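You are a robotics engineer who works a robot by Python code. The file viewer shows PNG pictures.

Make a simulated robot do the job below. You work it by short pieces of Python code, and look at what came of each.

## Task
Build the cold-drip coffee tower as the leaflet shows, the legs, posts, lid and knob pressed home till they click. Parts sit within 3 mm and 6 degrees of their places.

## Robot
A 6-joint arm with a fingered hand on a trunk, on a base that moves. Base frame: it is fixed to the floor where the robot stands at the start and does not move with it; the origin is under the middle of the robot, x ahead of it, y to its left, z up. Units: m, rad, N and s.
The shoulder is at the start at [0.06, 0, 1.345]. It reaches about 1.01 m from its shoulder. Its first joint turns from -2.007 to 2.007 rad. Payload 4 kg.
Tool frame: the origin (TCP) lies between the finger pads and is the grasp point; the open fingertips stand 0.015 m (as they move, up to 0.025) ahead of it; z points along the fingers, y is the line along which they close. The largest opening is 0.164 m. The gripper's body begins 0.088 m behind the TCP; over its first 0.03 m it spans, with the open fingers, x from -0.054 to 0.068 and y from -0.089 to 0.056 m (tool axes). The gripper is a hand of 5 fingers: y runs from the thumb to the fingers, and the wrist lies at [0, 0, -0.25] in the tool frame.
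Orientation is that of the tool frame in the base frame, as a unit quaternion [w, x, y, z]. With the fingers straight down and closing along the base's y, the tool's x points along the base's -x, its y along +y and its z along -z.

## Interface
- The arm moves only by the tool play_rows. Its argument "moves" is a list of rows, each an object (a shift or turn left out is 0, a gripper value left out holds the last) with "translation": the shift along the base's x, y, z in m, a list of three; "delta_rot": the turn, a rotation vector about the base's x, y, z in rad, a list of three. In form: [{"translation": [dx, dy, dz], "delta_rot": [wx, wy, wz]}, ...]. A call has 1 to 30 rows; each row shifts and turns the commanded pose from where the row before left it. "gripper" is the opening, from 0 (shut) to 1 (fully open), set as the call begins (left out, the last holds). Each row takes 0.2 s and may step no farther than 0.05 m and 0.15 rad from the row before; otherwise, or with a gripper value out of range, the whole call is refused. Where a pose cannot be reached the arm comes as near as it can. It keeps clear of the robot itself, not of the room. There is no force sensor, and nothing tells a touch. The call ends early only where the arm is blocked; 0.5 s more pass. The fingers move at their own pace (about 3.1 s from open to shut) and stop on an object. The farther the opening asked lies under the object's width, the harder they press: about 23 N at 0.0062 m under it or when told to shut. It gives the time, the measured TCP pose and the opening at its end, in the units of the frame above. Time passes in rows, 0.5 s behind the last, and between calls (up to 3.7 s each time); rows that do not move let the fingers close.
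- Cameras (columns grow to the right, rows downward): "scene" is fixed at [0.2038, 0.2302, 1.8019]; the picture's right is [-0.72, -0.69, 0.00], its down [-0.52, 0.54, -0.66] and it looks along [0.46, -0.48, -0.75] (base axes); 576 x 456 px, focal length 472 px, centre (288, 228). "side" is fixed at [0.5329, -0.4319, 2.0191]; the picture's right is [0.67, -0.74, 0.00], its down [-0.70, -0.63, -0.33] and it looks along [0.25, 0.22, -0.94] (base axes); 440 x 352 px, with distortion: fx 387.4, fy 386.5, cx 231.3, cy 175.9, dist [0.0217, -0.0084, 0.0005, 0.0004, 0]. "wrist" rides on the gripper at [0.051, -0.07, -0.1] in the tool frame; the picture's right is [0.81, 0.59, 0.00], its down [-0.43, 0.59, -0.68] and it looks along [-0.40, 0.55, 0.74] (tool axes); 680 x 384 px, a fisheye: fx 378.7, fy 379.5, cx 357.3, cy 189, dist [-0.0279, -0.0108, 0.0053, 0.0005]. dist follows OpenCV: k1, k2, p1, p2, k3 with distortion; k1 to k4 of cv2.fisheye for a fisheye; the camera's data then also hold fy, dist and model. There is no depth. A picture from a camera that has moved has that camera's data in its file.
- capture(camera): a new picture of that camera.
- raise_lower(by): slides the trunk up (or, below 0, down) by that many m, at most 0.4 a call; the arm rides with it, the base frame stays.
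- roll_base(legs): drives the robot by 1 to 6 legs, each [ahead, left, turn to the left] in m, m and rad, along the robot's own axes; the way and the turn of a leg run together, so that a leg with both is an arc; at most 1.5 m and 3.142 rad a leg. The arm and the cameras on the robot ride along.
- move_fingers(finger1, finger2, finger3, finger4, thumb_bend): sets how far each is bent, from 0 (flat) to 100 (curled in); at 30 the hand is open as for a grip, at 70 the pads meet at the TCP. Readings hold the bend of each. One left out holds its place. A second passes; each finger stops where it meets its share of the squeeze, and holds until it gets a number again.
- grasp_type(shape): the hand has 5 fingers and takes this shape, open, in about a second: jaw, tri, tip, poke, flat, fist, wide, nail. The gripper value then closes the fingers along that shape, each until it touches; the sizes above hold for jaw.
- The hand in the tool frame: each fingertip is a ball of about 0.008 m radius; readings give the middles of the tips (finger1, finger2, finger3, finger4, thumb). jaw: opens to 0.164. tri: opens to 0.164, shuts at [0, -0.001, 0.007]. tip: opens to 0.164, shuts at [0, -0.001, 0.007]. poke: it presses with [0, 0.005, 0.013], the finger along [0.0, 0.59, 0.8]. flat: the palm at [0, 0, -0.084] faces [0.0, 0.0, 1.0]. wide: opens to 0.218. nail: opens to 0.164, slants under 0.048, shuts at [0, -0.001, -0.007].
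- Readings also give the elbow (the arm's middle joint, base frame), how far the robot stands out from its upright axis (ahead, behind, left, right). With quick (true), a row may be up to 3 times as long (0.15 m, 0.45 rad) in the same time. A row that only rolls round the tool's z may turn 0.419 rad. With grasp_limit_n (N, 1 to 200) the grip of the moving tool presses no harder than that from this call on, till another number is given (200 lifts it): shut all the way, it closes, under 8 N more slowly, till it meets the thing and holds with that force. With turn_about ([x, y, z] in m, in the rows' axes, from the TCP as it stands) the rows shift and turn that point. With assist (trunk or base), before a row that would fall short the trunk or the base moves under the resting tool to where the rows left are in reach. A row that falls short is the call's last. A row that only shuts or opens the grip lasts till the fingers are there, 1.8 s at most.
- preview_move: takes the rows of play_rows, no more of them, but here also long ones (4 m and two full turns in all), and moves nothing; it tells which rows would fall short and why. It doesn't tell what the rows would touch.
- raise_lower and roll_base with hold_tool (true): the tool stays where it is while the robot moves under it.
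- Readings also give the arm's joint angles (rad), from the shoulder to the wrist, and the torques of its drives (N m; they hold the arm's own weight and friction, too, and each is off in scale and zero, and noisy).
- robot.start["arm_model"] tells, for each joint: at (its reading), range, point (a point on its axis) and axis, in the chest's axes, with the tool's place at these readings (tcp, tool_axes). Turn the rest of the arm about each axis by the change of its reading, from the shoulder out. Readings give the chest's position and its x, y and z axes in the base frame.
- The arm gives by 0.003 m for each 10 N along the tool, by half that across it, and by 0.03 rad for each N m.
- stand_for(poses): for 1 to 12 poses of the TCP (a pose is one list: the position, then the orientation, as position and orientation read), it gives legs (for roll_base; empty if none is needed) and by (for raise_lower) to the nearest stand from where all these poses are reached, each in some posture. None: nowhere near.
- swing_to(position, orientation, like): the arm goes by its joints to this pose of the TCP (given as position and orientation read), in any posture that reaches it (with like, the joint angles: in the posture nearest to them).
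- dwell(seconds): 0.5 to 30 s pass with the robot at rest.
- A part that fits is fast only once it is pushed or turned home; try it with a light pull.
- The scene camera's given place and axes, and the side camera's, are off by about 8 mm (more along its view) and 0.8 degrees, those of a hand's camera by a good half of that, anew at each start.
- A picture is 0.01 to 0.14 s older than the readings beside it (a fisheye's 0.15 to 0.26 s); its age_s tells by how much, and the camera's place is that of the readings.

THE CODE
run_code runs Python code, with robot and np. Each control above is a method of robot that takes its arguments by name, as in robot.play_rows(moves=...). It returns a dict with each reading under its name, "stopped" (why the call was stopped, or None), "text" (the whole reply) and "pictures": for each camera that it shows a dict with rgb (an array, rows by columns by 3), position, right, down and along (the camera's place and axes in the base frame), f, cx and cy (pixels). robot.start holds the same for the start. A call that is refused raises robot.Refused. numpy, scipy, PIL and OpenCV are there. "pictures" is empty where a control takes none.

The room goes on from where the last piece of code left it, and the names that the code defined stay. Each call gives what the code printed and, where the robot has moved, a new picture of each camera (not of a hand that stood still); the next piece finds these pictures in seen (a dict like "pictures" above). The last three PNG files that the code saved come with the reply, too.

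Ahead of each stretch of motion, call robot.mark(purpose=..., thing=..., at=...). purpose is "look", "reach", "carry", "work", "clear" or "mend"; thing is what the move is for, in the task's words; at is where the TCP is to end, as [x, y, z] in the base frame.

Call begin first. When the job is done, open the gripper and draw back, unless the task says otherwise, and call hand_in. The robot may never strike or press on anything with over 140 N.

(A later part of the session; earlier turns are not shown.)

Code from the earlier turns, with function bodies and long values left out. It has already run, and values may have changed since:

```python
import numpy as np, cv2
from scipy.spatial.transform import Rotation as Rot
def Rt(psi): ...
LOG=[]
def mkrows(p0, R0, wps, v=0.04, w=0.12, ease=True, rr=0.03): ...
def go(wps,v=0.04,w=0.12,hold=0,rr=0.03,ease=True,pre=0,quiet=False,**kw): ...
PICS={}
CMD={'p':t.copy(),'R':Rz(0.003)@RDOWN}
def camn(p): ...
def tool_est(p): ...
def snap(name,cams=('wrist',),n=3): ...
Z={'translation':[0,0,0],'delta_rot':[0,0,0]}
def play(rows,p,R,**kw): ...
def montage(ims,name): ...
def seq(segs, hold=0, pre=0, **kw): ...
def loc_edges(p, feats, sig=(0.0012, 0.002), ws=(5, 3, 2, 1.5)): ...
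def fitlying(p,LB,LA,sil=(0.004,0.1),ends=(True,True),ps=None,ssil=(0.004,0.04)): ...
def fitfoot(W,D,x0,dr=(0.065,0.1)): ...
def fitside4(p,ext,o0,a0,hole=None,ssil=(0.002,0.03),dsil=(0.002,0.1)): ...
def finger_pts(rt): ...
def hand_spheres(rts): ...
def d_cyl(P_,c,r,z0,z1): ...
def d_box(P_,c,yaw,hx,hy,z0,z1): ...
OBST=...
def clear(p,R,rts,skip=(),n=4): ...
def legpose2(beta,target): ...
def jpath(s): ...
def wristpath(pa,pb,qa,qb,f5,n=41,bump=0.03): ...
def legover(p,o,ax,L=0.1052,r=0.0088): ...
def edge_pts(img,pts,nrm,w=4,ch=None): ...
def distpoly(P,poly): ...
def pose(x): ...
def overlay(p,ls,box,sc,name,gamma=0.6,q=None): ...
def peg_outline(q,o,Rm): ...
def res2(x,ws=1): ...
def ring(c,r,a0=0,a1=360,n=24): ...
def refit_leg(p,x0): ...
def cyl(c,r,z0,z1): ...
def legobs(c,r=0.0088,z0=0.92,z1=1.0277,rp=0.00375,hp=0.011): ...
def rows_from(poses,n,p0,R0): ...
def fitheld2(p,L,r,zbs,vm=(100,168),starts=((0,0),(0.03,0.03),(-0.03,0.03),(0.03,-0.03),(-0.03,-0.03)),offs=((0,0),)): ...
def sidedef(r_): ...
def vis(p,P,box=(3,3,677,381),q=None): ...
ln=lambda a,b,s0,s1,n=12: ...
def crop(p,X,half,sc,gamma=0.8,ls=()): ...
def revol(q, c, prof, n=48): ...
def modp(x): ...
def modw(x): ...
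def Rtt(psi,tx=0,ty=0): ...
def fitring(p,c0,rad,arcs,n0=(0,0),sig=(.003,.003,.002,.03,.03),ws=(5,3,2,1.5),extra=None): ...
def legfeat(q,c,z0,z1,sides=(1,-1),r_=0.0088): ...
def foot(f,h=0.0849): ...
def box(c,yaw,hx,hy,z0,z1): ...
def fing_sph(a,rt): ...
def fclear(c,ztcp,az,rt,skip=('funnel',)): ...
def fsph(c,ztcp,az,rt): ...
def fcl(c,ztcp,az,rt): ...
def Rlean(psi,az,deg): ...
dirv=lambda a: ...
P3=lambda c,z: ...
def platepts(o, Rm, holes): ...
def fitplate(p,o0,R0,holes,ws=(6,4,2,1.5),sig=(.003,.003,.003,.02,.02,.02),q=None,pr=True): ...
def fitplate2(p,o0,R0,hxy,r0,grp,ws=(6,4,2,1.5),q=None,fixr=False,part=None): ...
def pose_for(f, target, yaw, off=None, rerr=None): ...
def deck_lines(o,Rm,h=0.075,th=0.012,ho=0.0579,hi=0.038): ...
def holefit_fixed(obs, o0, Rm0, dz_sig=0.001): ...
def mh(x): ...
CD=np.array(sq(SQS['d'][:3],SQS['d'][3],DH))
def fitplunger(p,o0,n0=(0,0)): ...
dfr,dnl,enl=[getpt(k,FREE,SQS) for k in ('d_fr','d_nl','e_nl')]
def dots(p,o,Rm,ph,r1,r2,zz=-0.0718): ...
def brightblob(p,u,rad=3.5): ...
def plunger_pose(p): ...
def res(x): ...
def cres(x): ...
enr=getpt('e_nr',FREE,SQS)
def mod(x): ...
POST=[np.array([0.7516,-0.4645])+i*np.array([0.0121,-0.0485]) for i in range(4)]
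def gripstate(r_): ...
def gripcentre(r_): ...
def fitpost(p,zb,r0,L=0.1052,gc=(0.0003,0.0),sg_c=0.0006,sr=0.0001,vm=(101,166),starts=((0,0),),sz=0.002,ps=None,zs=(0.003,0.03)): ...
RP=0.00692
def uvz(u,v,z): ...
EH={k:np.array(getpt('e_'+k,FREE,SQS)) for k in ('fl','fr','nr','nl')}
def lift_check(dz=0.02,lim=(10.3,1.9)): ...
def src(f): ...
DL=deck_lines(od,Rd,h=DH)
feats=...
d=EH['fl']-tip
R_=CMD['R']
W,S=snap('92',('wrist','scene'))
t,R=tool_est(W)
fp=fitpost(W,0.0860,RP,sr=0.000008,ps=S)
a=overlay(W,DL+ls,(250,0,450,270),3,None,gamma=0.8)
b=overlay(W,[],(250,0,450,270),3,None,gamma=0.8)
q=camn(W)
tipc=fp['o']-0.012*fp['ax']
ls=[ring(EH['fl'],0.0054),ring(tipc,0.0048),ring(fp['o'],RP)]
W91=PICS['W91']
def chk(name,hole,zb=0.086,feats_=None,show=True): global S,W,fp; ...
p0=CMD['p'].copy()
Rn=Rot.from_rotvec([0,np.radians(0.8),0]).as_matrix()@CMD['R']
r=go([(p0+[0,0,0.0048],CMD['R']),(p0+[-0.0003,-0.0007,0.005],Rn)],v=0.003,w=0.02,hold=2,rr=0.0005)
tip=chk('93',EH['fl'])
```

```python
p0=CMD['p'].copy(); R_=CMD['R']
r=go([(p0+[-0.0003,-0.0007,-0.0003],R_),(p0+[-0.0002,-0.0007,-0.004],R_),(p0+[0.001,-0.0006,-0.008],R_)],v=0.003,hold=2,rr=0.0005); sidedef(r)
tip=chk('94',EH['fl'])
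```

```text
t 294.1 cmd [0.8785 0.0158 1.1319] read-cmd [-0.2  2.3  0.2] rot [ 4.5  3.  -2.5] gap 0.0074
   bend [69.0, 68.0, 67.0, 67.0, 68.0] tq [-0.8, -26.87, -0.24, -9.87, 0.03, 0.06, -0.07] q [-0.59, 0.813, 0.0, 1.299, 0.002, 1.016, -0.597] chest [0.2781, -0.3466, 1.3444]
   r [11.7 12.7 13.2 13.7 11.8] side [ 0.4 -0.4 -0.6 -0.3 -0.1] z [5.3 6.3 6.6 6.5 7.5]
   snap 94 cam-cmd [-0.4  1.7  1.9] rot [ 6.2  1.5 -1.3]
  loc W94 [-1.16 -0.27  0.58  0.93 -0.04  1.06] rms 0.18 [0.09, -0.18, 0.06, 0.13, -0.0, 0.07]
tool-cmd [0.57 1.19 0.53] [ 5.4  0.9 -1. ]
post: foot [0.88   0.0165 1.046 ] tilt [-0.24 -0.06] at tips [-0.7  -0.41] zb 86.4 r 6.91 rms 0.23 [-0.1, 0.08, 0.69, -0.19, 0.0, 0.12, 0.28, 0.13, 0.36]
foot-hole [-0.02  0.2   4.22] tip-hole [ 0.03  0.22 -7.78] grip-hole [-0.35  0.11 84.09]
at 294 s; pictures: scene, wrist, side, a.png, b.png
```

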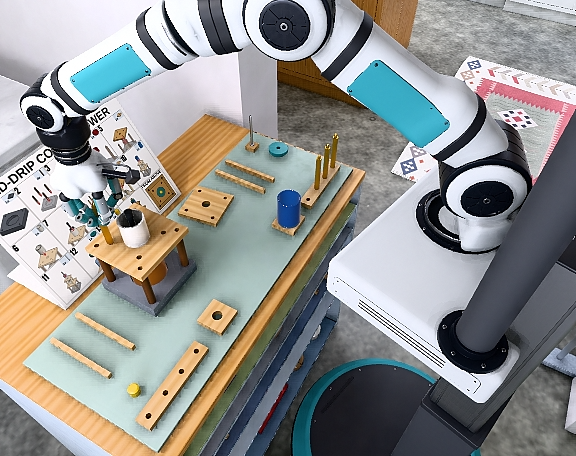

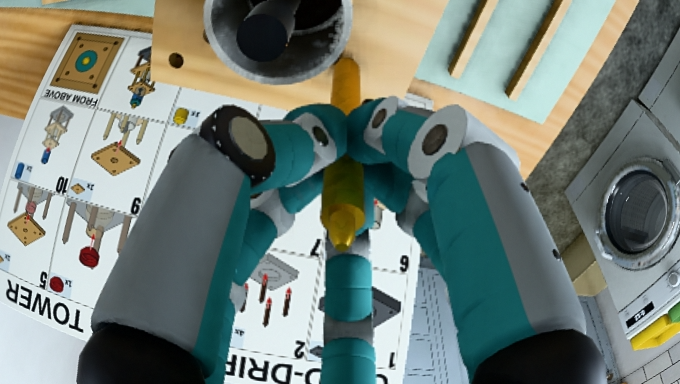

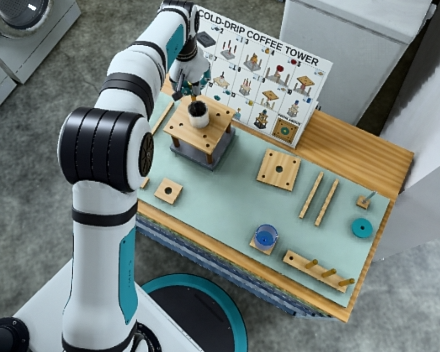

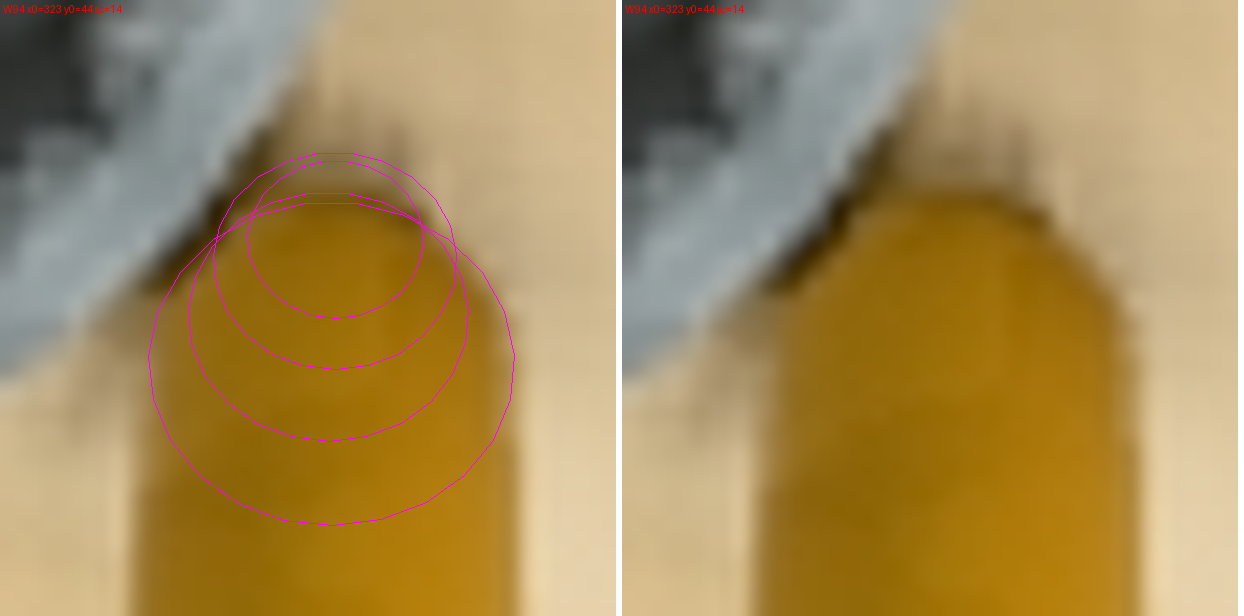

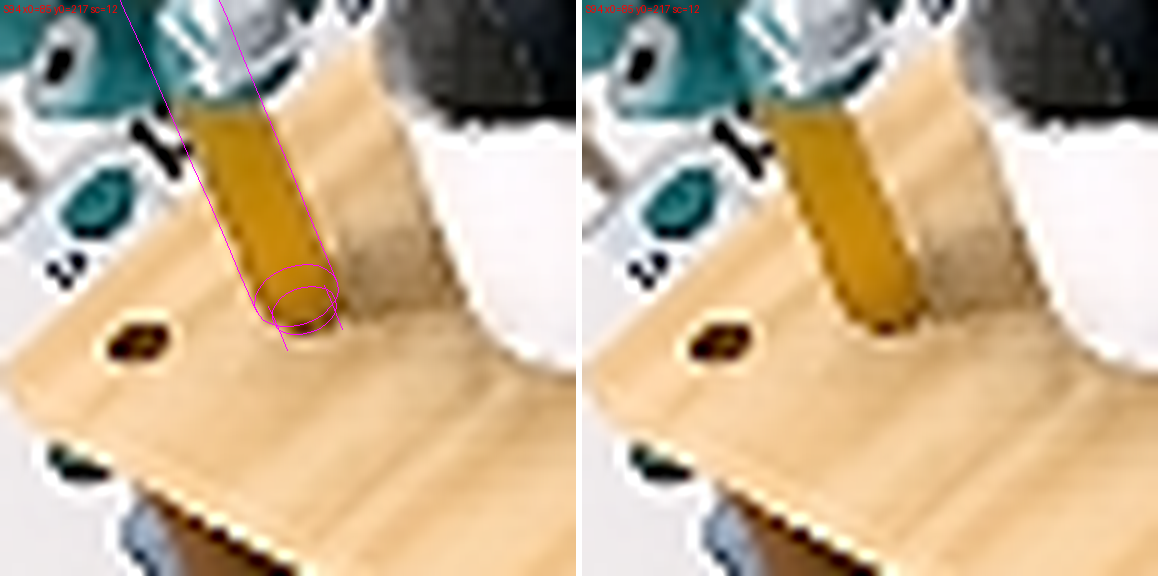

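```python
p0=CMD['p'].copy(); R_=CMD['R']; zseat=p0[2]-(fp['o'][2]-EH['fl'][2]); print(zseat)
robot.mark(purpose='work',thing='post 1: press home',at=[float(p0[0]),float(p0[1]),float(zseat)])
r=go([(np.array([p0[0]+0.0003,p0[1]-0.0001,zseat-0.0055]),R_)],v=0.003,hold=2,grasp_limit_n=14); sidedef(r)
tip=chk('95',EH['fl'])
```

```text
1.1276437483116066
t 296.0 cmd [0.8788 0.0157 1.1221] read-cmd [1.2 1.3 5.1] rot [ 2.5  3.4 -2.5] gap 0.0085
   bend [69.0, 69.0, 67.0, 68.0, 68.0] tq [-0.73, -20.75, -0.41, -7.18, -0.09, -0.18, -0.06] q [-0.59, 0.827, 0.0, 1.292, 0.0, 1.014, -0.595] chest [0.2763, -0.3452, 1.3442]
   r [10.2 11.3 13.2 13.1 11.1] side [ 0.1 -1.1 -0.6  0.3 -0.1] z [6.5 6.  6.6 6.3 6.1]
   snap 95 cam-cmd [0.  0.1 6.5] rot [ 2.4  2.4 -1.7]
  loc W95 [ 0.25 -0.96  0.16  4.26 -0.22  0.64] rms 0.18 [0.15, -0.07, 0.11, 0.09, 0.05, 0.01]
tool-cmd [0.32 0.85 5.36] [ 4.4 -1.  -1.5]
post: foot [0.8801 0.0162 1.0417] tilt [-0.21  0.05] at tips [-0.74 -0.07] zb 85.8 r 6.91 rms 0.23 [-0.07, 0.15, -1.15, 0.12, -0.01, 0.04, 0.12, 0.3, 0.45]
foot-hole [ 0.17 -0.11 -0.07] tip-hole [  0.21  -0.12 -12.07] grip-hole [-0.13 -0.04 79.21]
at 296 s; pictures: scene, wrist, side, a.png, b.png
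```

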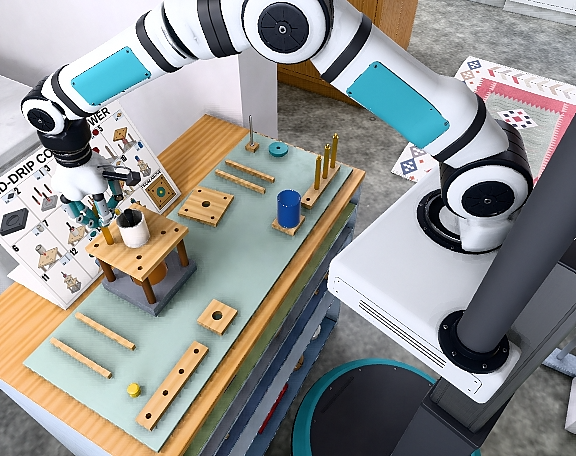

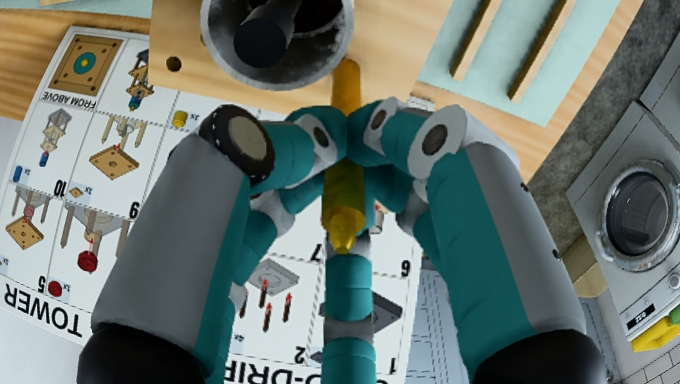

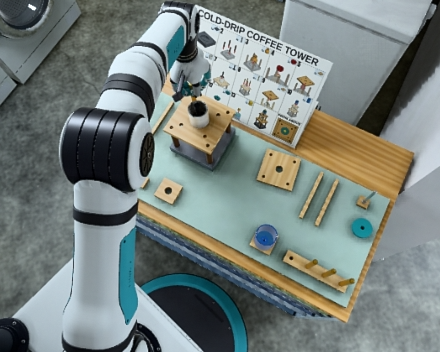

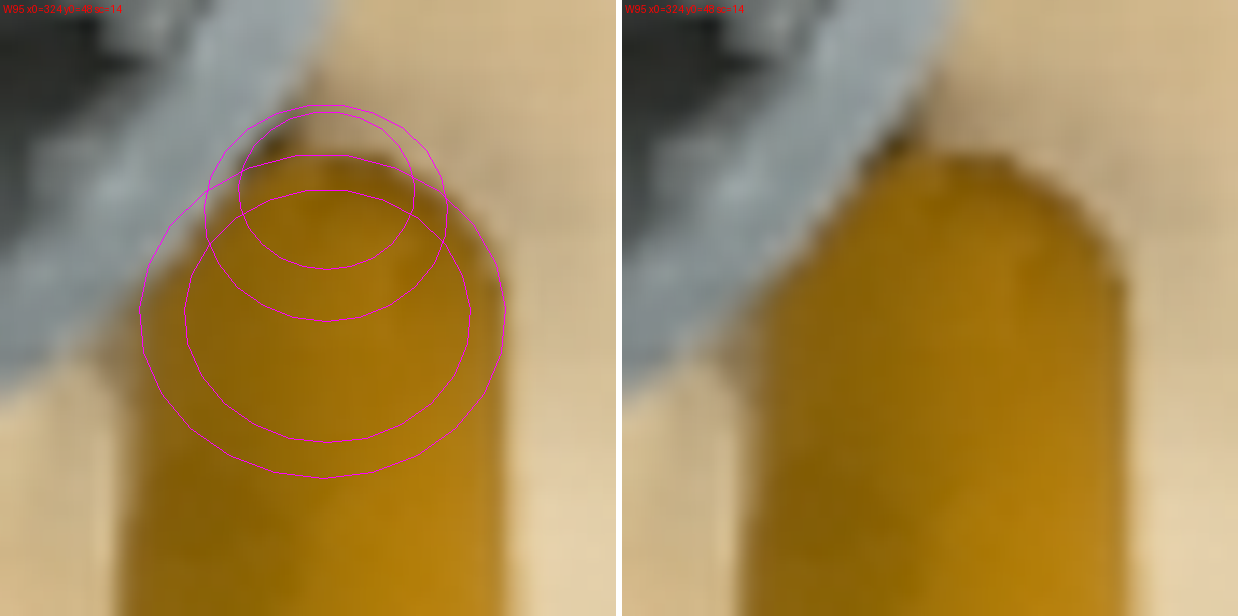

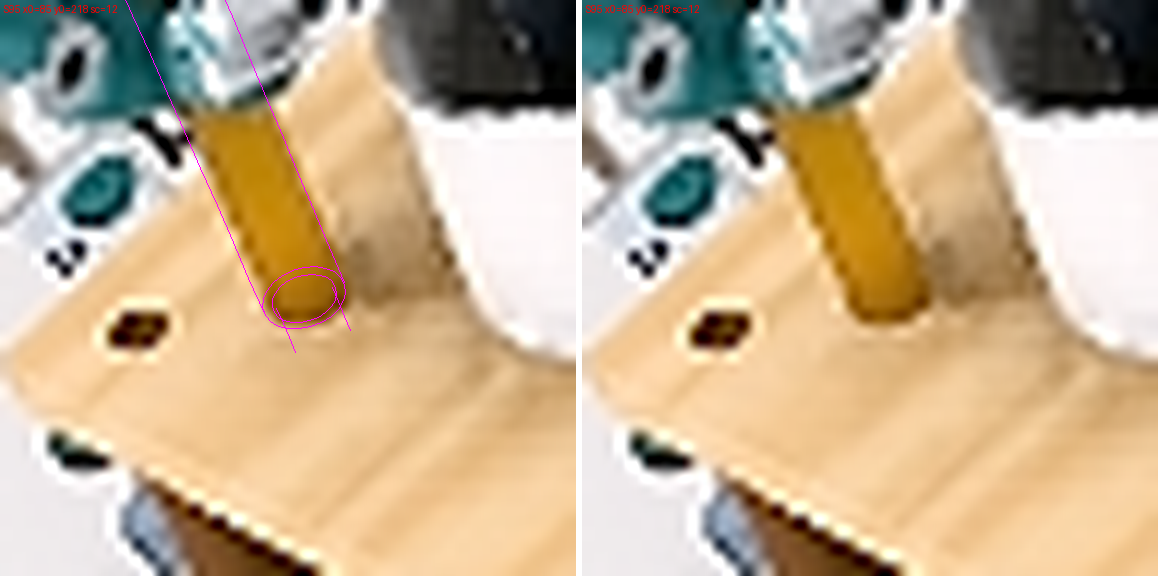

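```python
robot.mark(purpose='work',thing='post 1: light pull to check the click',at=[float(CMD['p'][0]),float(CMD['p'][1]),float(zseat+0.002)])
r=go([(np.array([*CMD['p'][:2],zseat+0.002]),CMD['R'])],v=0.004,hold=2); sidedef(r)
tip=chk('96',EH['fl'])
W95=PICS['W95']
montage([overlay(W95,[],(130,0,440,130),4,None,gamma=0.9)],'b.png'); montage([overlay(W,[],(130,0,440,130),4,None,gamma=0.9)],'c.png')
```

```text
t 297.5 cmd [0.8788 0.0157 1.1296] read-cmd [ 0.6  2.  -0.9] rot [-0.2 10.1 -2.6] gap 0.0080
   bend [69.0, 69.0, 67.0, 68.0, 68.0] tq [-1.04, -28.41, -0.42, -10.83, 0.04, -0.01, -0.08] q [-0.59, 0.82, 0.0, 1.295, 0.002, 1.019, -0.595] chest [0.278, -0.347, 1.344]
   r [10.2 12.1 13.2 13.4 11.1] side [ 0.1  0.3 -0.6 -0.6 -0.1] z [6.5 6.1 6.6 6.6 6.1]
   snap 96 cam-cmd [ 0.1 -0.5  1.1] rot [ 2.5  6.  -0.6]
  loc W96 [-0.08 -1.35  0.77  0.09 -1.02  2.89] rms 0.18 [0.21, 0.95, 0.04, 0.12, 0.01, 0.02]
tool-cmd [-0.04  0.57 -1.4 ] [0.4 6.9 1.4]
post: foot [0.88   0.0161 1.0418] tilt [-0.36 -0.11] at tips [-0.83  0.01] zb 86.4 r 6.91 rms 0.18 [-0.16, 0.17, 0.09, 0.12, 0.01, 0.04, 0.31, 0.13, 0.28]
foot-hole [ 0.07 -0.15  0.04] tip-hole [  0.14  -0.12 -11.96] grip-hole [-0.43 -0.29 79.95]
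at 297 s; pictures: scene, wrist, side, a.png, b.png, c.png
```

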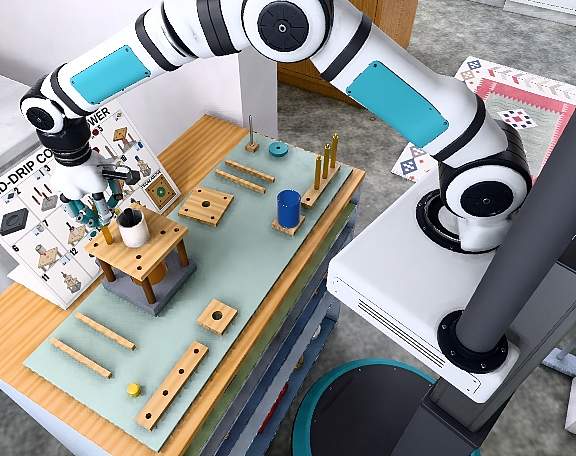

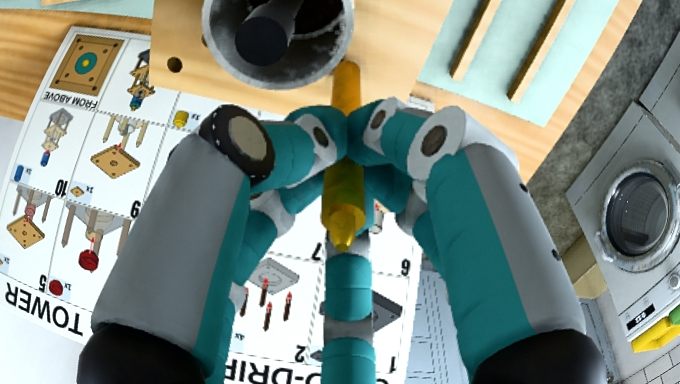

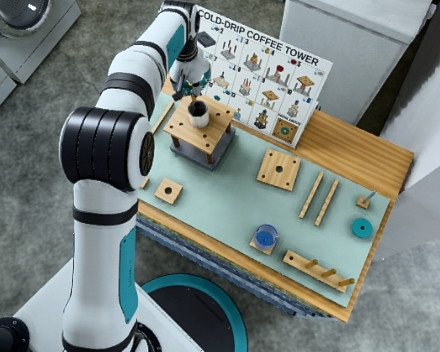

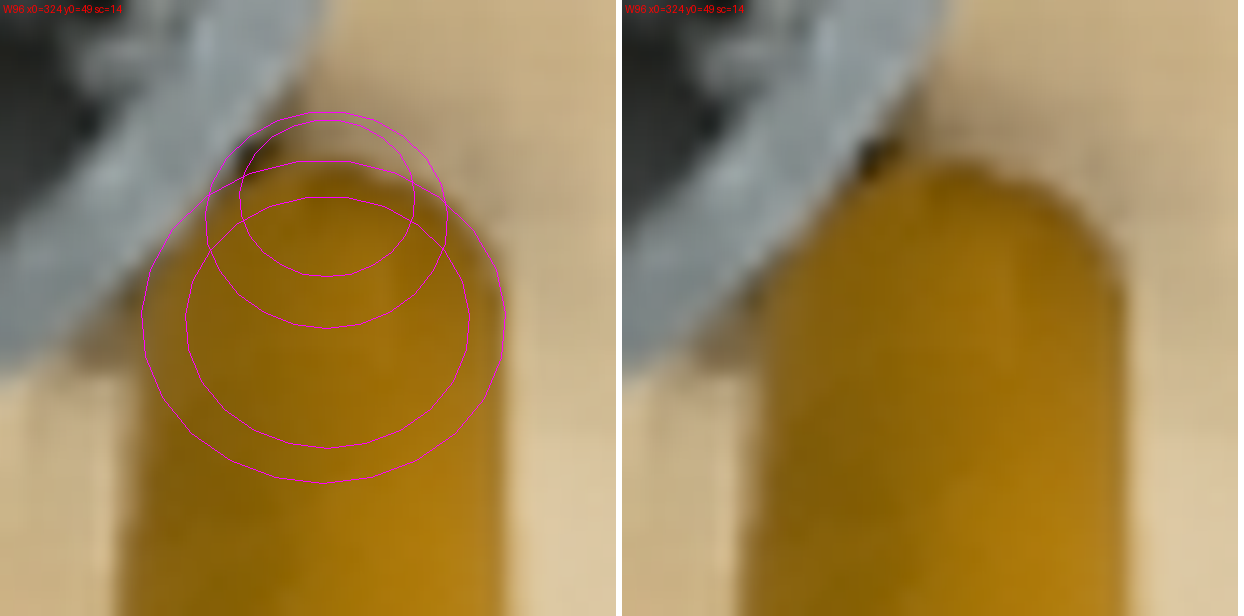

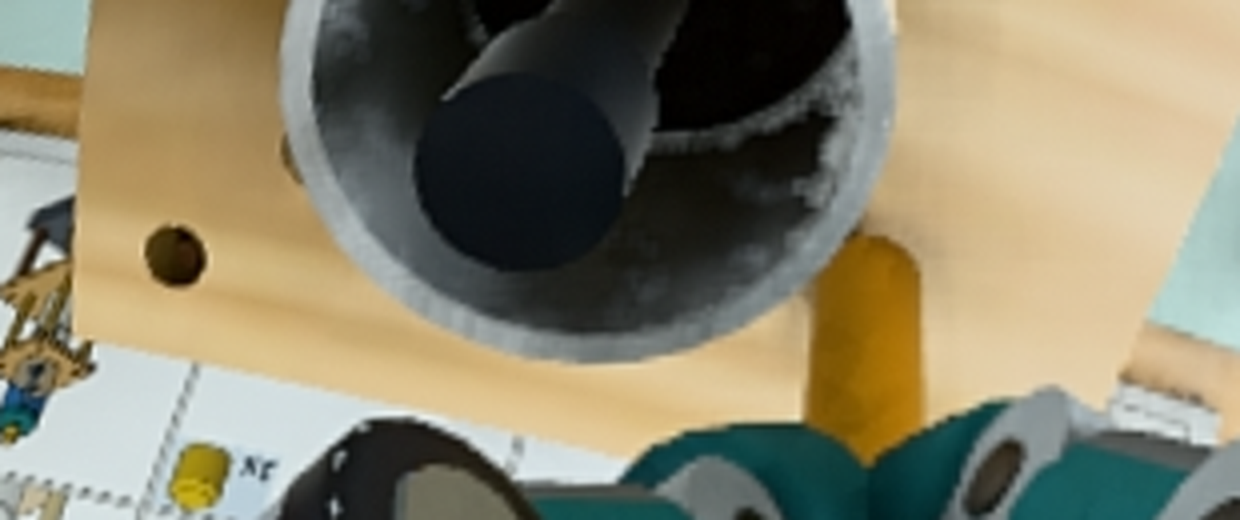

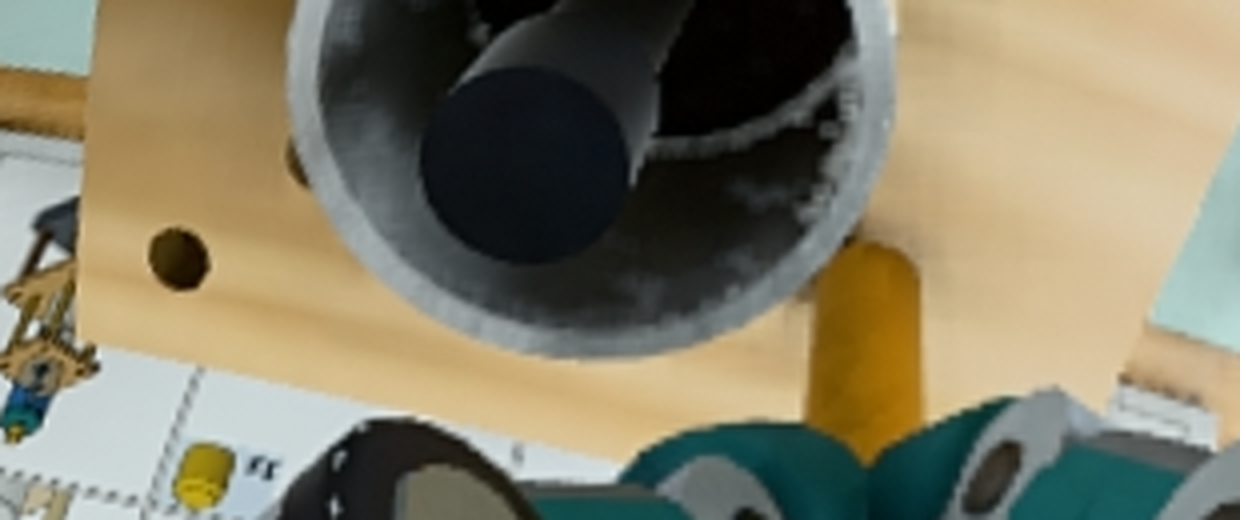

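```python
print(POST); print(OBST.keys())
OBST['post1']=(lambda c:(lambda P:d_cyl(P,c,0.007,1.04,1.158)))(EH['fl'][:2]) if False else OBST['post1']
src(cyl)
R22=Rt(-22)
pg=np.array([POST[1][0]-0.0007-0.0003,POST[1][1]-0.0007-0.0007,0.9893])
for z in (1.03,1.01,0.9893): print(z,clear(np.array([*pg[:2],z]),R22,[0.021]*5,skip=('post1','post2')))
print(LOG[-11]['cmd'][0],POST[0])
```

```text
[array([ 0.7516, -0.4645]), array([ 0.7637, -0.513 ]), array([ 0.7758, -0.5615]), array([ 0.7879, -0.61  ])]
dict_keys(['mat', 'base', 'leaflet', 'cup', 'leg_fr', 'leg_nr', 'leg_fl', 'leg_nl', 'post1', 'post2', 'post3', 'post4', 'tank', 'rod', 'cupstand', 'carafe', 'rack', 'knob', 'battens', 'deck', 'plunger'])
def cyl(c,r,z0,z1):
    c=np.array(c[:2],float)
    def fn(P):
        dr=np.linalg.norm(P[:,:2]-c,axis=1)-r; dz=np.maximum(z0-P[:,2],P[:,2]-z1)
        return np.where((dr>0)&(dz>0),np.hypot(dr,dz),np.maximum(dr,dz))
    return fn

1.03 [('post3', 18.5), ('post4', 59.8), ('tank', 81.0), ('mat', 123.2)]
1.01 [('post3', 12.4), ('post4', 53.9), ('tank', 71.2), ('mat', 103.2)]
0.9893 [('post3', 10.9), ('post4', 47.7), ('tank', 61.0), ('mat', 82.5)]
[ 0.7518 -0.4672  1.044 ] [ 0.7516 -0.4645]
at 297 s; pictures: none, as the robot has not moved
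```

```python
def release_to_post(i,zseat,via=(),psi=-22,off=(-0.0009,-0.0012),ztop=1.19,name=None):
    global W,fp,pg
    p0=CMD['p'].copy(); R_=CMD['R']
    robot.mark(purpose='clear',thing='post %d'%i,at=[float(p0[0]),float(p0[1]),ztop])
    ps_=np.array([p0[0],p0[1],zseat])
    r=play([{'translation':[0,0,float(zseat-p0[2])],'delta_rot':[0,0,0]}]+[Z]*2,ps_,R_,gripper=0.12,grasp_limit_n=8)
    pg=np.array([POST[i][0]+off[0],POST[i][1]+off[1],0.9893]); Rg=Rt(psi)
    robot.mark(purpose='reach',thing='post %d'%(i+1),at=[float(x) for x in pg])
    wps=[(np.array([p0[0],p0[1],ztop]),R_)]+[(np.array(v),Rg) for v in via]+[(pg+[0,0.02,0.13],Rg),(pg+[0,0,0.065],Rg)]
    r=seq([(wps,dict(v=0.042,rr=0.018)),([(pg,Rg)],dict(v=0.016))],hold=2); sidedef(r)
    W=snap(name,('wrist',))
    W=W[0] if isinstance(W,list) else W
    fp=fitpost(W,0.0853,RP,sr=0.000008,sg_c=0.003,vm=(0,-1))
    q,ls=legover(W,fp['o'],fp['ax'],r=RP); overlay(W,ls,(230,0,460,290),3,'a.png',gamma=0.8)
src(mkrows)
release_to_post(1,zseat,via=[(0.865,-0.06,1.20)],name='97')
```

```text
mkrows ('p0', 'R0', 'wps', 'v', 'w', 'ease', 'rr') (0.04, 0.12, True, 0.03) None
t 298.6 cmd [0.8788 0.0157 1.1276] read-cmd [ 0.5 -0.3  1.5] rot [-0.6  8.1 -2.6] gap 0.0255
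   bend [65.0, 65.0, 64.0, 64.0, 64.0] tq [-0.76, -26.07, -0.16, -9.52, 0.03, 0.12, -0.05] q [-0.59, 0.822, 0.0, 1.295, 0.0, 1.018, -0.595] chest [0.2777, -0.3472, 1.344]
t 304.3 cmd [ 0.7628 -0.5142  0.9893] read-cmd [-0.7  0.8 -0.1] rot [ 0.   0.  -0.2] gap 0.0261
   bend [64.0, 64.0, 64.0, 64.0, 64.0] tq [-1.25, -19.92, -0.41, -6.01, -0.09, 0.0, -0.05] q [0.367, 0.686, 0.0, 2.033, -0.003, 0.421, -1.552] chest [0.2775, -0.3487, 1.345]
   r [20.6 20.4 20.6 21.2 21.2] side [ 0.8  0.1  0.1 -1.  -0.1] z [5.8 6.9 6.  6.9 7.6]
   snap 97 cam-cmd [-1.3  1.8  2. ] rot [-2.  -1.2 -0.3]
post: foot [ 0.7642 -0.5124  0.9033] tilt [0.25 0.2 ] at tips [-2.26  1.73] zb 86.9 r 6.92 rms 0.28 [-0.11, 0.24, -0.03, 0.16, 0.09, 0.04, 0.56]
at 304 s; pictures: scene, wrist, side, a.png
```

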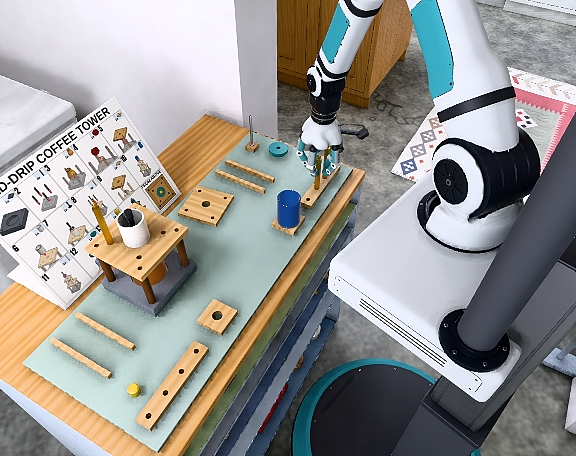

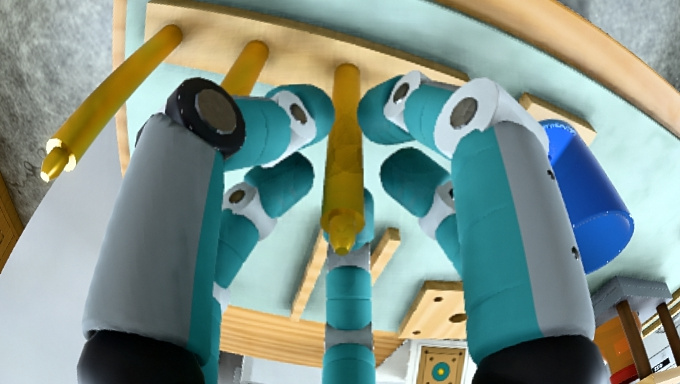

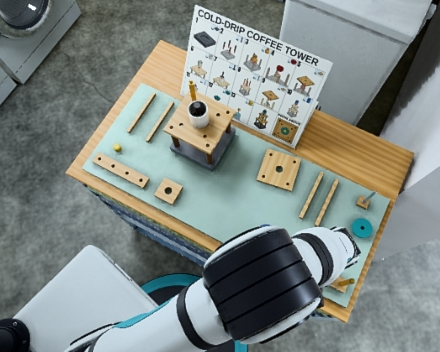

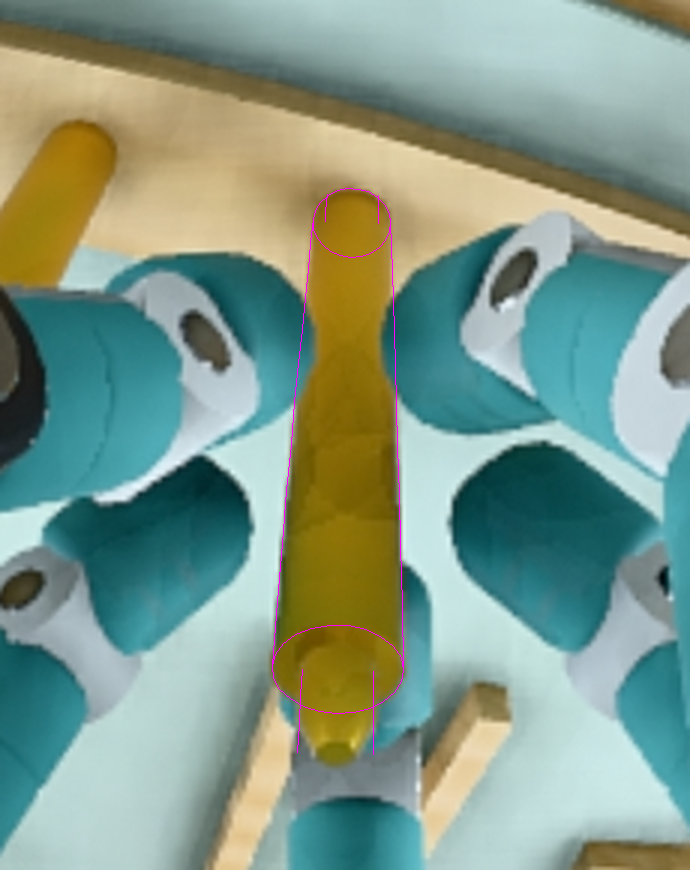

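```python
t,R=tool_est(W); print(t-CMD['p'])
for sz in (0.002,0.0003):
    fp=fitpost(W,t[2]-0.9045,RP,sr=0.000008,sg_c=0.003,vm=(88,140),sz=sz)
fp=fitpost(W,t[2]-0.9045,RP,sr=0.0002,sg_c=0.003,vm=(88,140),sz=0.0003)
print(gripcentre(LOG[-1]))
print(R@np.array([*fp['x'][:2],0]))
```

```text
[-0.001   0.0013  0.0009]
post: foot [ 0.764  -0.5125  0.9037] tilt [0.1 0.1] at tips [-2.    1.42] zb 86.6 r 6.92 rms 0.22 [-0.11, 0.24, -0.02, 0.09, 0.05, 0.04, 0.31]
post: foot [ 0.764  -0.5125  0.9039] tilt [0.04 0.07] at tips [-1.89  1.29] zb 86.4 r 6.92 rms 0.22 [-0.14, 0.26, -0.01, 0.09, 0.04, 0.02, 0.24]
post: foot [ 0.7636 -0.5128  0.9047] tilt [-0.16 -0.04] at tips [-1.4   0.67] zb 85.6 r 6.82 rms 0.21 [-0.07, 0.17, -0.03, 0.15, 0.06, 0.03, 0.24]
[-0.0003 -0.0004]
[0.0015 0.0001 0.    ]
at 304 s; pictures: none, as the robot has not moved
```

```python
def grab_post(dxy,name):
    global W,fp
    pc=CMD['p']+[dxy[0],dxy[1],0]
    r=play([{'translation':[float(dxy[0]),float(dxy[1]),0],'delta_rot':[0,0,0]},Z,Z],pc,CMD['R'],gripper=0,grasp_limit_n=8); sidedef(r)
    rr,sd=gripstate(r)
    return rr.min()>9.9 and np.abs(sd).max()<1.9 and rr.max()<15.5
ok=grab_post((0.0016,0.0005),'98'); print(ok)
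if ok:
    robot.mark(purpose='carry',thing='post 2',at=[float(EH['nl'][0]),float(EH['nl'][1]),1.128])
    ok=lift_check(); print(ok)
W=snap('98',('wrist',)); W=W[0] if isinstance(W,list) else W
fp=fitpost(W,0.0858,RP,sr=0.000008)
q,ls=legover(W,fp['o'],fp['ax'],r=RP); overlay(W,ls,(230,0,460,290),3,'a.png',gamma=0.8)
```

```text
t 305.4 cmd [ 0.7644 -0.5137  0.9893] read-cmd [-0.9  0.8  1.2] rot [-0.4 -2.  -0.2] gap 0.0071
   bend [67.0, 67.0, 66.0, 67.0, 68.0] tq [-0.82, -18.91, -0.34, -5.32, 0.01, 0.1, -0.08] q [0.365, 0.686, 0.0, 2.028, -0.003, 0.424, -1.548] chest [0.2773, -0.3487, 1.3451]
   r [12.7 13.6 14.3 14.  13.6] side [-0.4  0.2 -0.5  0.1  0.5] z [7.9 7.5 7.4 8.  6.5]
True
t 306.8 cmd [ 0.7644 -0.5137  1.0093] read-cmd [-0.5  1.9  1.5] rot [-0.4 -2.  -0.2] gap 0.0071
   bend [68.0, 67.0, 67.0, 68.0, 69.0] tq [-0.49, -19.55, -0.24, -6.03, 0.08, 0.17, -0.11] q [0.363, 0.635, 0.0, 2.04, -0.003, 0.463, -1.548] chest [0.2774, -0.3486, 1.345]
   r [11.9 12.3 13.9 12.1 10.6] side [-0.2  0.3 -0.4 -1.   0.4] z [6.1 6.6 6.8 6.7 6.8]
True
   snap 98 cam-cmd [-0.6  1.5  2.1] rot [-0.4 -2.5 -0.4]
post: foot [ 0.7632 -0.5125  0.9256] tilt [0.15 0.74] at tips [0.57 0.28] zb 85.5 r 6.92 rms 0.24 [-0.13, 0.25, 0.0, 0.05, 0.05, 0.18, 0.24]
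at 307 s; pictures: scene, wrist, side, a.png
```

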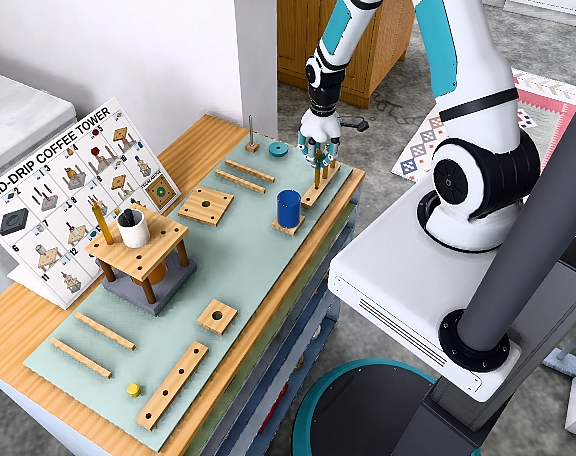

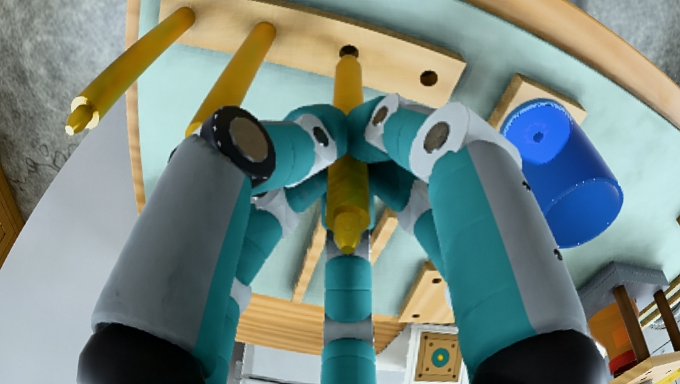

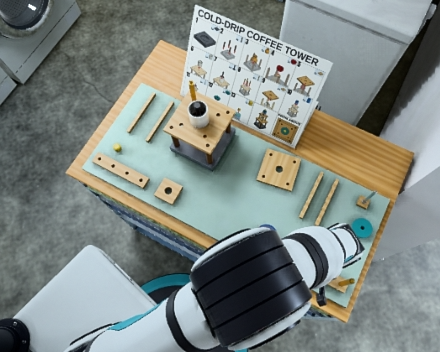

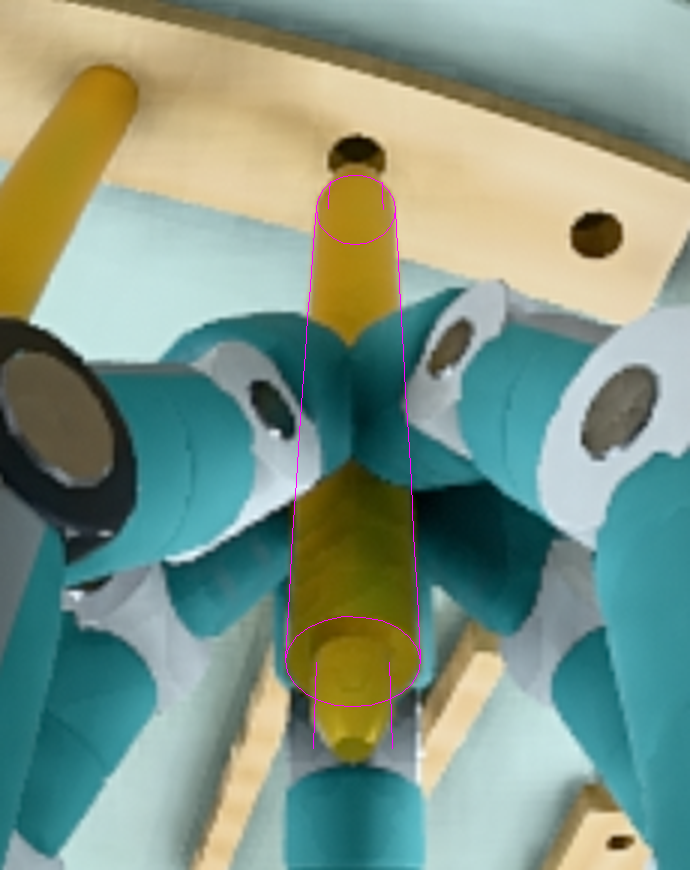

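```python
OBST['post1']=cyl(EH['fl'],0.007,1.04,1.158)
def carry_post(hole,via,psi=-22,h=0.0035,off=(0.0003,0.001,0.0006)):
    tipt=fp['R'].T@(fp['o']-0.012*fp['ax']-fp['t']); Rg=Rt(psi)
    ph=hole+[0,0,h]-Rg@tipt-np.array(off); print('hover',ph,clear(ph,Rg,[0.012]*5,skip=('post2',)),clear(ph-[0,0,0.02],Rg,[0.021]*5))
    p0=CMD['p'].copy()
    wps=[(p0+[0,0,0.05],CMD['R'])]+[(np.array(v),Rg) for v in via]+[(ph+[0,0,0.013],Rg)]
    r=seq([(wps,dict(v=0.03,rr=0.02)),([(ph,Rg)],dict(v=0.005))],hold=3); sidedef(r)
carry_post(EH['nl'],[uvz(0.66,-0.60,1.15),uvz(0.755,-0.34,1.16),uvz(0.762,-0.225,1.158)])
W,S=snap('99',('wrist','scene'))
overlay(W,DL,(0,0,680,384),2,'a.png',gamma=0.8)
```

```text
hover [ 0.8067 -0.002   1.1422] [('plunger', 21.0), ('post1', 23.9), ('cup', 26.9), ('deck', 84.4)] [('plunger', 0.8), ('cup', 5.1), ('post1', 11.9), ('deck', 64.4)]
t 313.3 cmd [ 0.8067 -0.002   1.1422] read-cmd [-0.7  1.4  0.8] rot [-1.6  2.3 -2.6] gap 0.0071
   bend [68.0, 67.0, 68.0, 68.0, 69.0] tq [-0.82, -23.32, -0.22, -9.19, 0.07, 0.03, -0.14] q [-0.634, 0.625, 0.0, 1.595, 0.003, 0.922, -0.553] chest [0.277, -0.3464, 1.3442]
   r [11.9 12.9 13.9 12.1 10.6] side [-0.2 -0.4 -0.4 -1.   0.4] z [6.1 8.  6.8 6.7 6.8]
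   snap 99 cam-cmd [-1.7  1.3  1.5] rot [ 0.1  3.  -2.1]
at 313 s; pictures: scene, wrist, side, a.png
```

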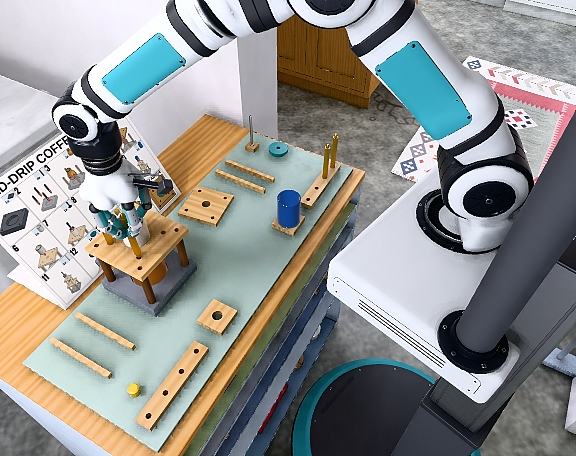

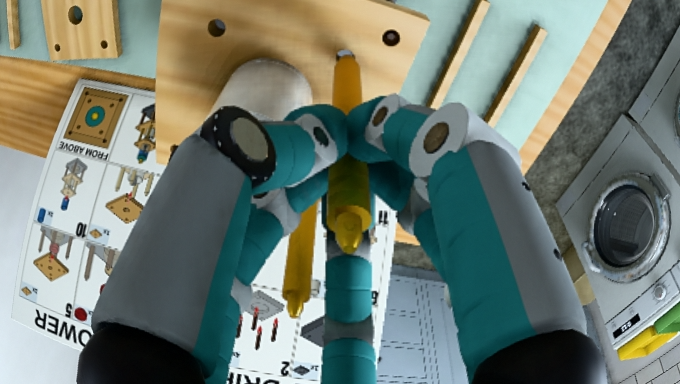

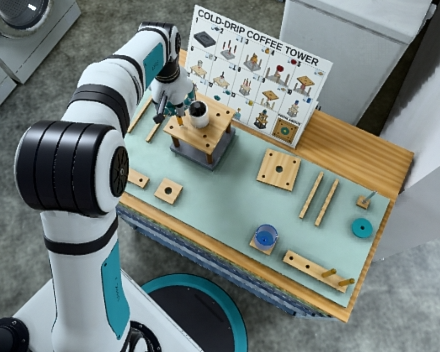

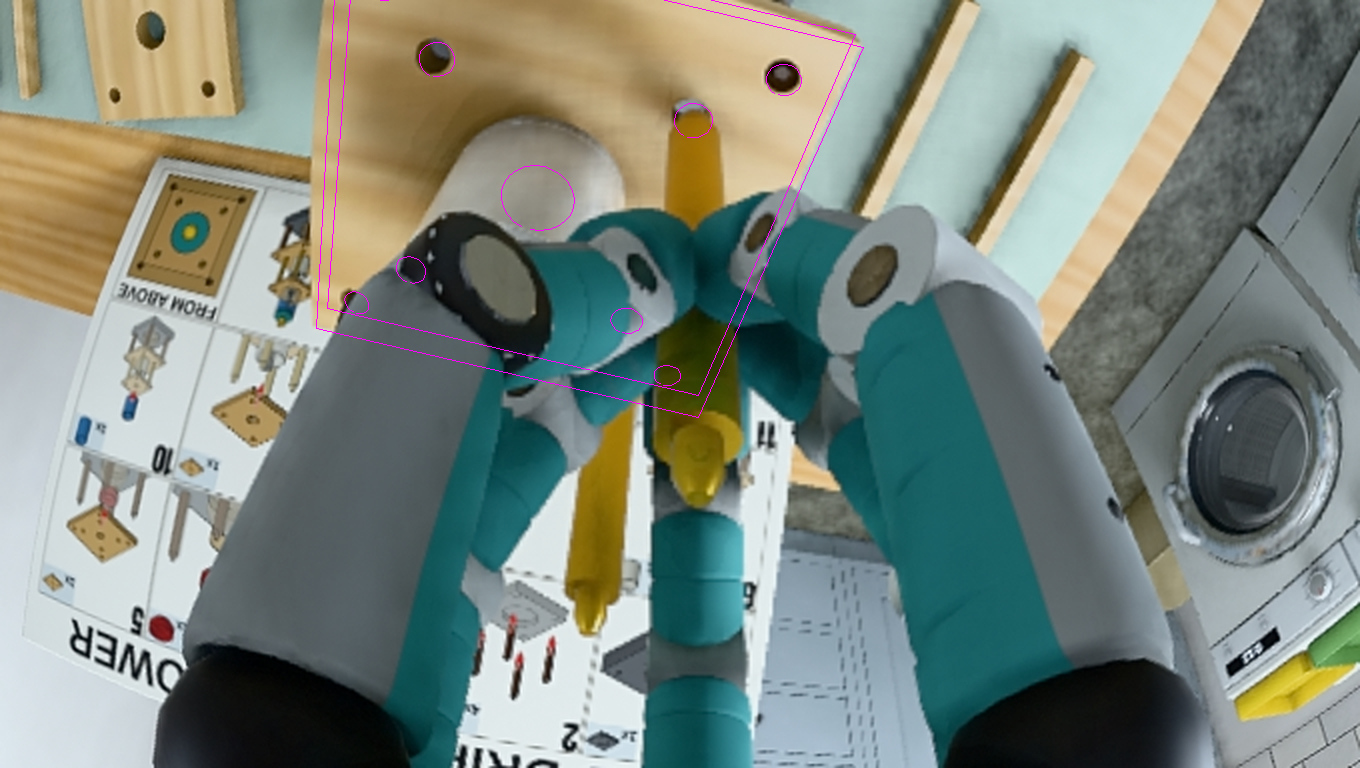

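```python
feats=[ring(dnl,0.0048),ring(enr,0.0054),ln(CD[3],CD[0],0.03,0.3,14),ln(CD[3],CD[2],0.03,0.33,14),ln(CD[2],CD[1],0.25,0.9,24)]
def chk2(hole,zb=0.0858,show=True):
    global fp
    loc_edges(W,feats,ws=(6,4,3,2,1.5))
    t,R=tool_est(W); print('tool-cmd',np.round((t-CMD['p'])*1000,2),np.round(Rot.from_matrix(R@CMD['R'].T).as_rotvec()*1000,1))
    fp=fitpost(W,zb,RP,sr=0.000008)
    tip=fp['o']-0.012*fp['ax']; print('foot-hole',np.round((fp['o']-hole)*1000,2),'tip-hole',np.round((tip-hole)*1000,2),'grip-hole',np.round((fp['o']+fp['ax']*(fp['x'][2]-0.0065)-hole)*1000,2))
    if show:
        ls=[ring(hole,0.0054),ring(fp['o']-0.0098*fp['ax'],0.0048),ring(tip,0.0035),ring(fp['o'],RP)]
        montage([crop(W,hole,22,14,ls=ls),crop(W,hole,22,14)],'a.png')
        q,ls=legover(S,fp['o'],fp['ax'],r=RP)
        montage([crop(S,fp['o'],24,12,ls=ls+[ring(hole,0.0054)]),crop(S,fp['o'],24,12)],'b.png')
    return tip
tip=chk2(EH['nl'])
overlay(W,DL,(130,0,460,190),4,'c.png',gamma=0.8)
ps_=CMD['p']-[0,0,0.0155]
for rt in (0.012,0.018,0.021): print(rt,clear(ps_,CMD['R'],[rt]*5))
```

```text
loc W99 [ 0.13  0.45  1.27  0.28 -2.64  0.18] rms 0.15 [0.15, 0.06, 0.08, -0.22, -0.02]
tool-cmd [-0.38  2.39  0.55] [ 1.1  3.4 -0.4]
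post: foot [ 0.8056 -0.0007  1.0573] tilt [0.08 1.15] at tips [0.7  0.24] zb 85.5 r 6.92 rms 0.22 [-0.06, 0.13, -0.05, -0.03, 0.1, -0.14, 0.17]
foot-hole [-0.49  0.96 15.48] tip-hole [-0.51  0.72  3.48] grip-hole [-0.38  2.55 94.44]
0.012 [('plunger', 9.7), ('cup', 13.3), ('post1', 17.9), ('deck', 68.9)]
0.018 [('plunger', 5.7), ('cup', 10.4), ('post1', 14.2), ('deck', 68.9)]
0.021 [('plunger', 4.0), ('cup', 9.5), ('post1', 12.5), ('deck', 68.9)]
at 313 s; pictures: a.png, b.png, c.png
```

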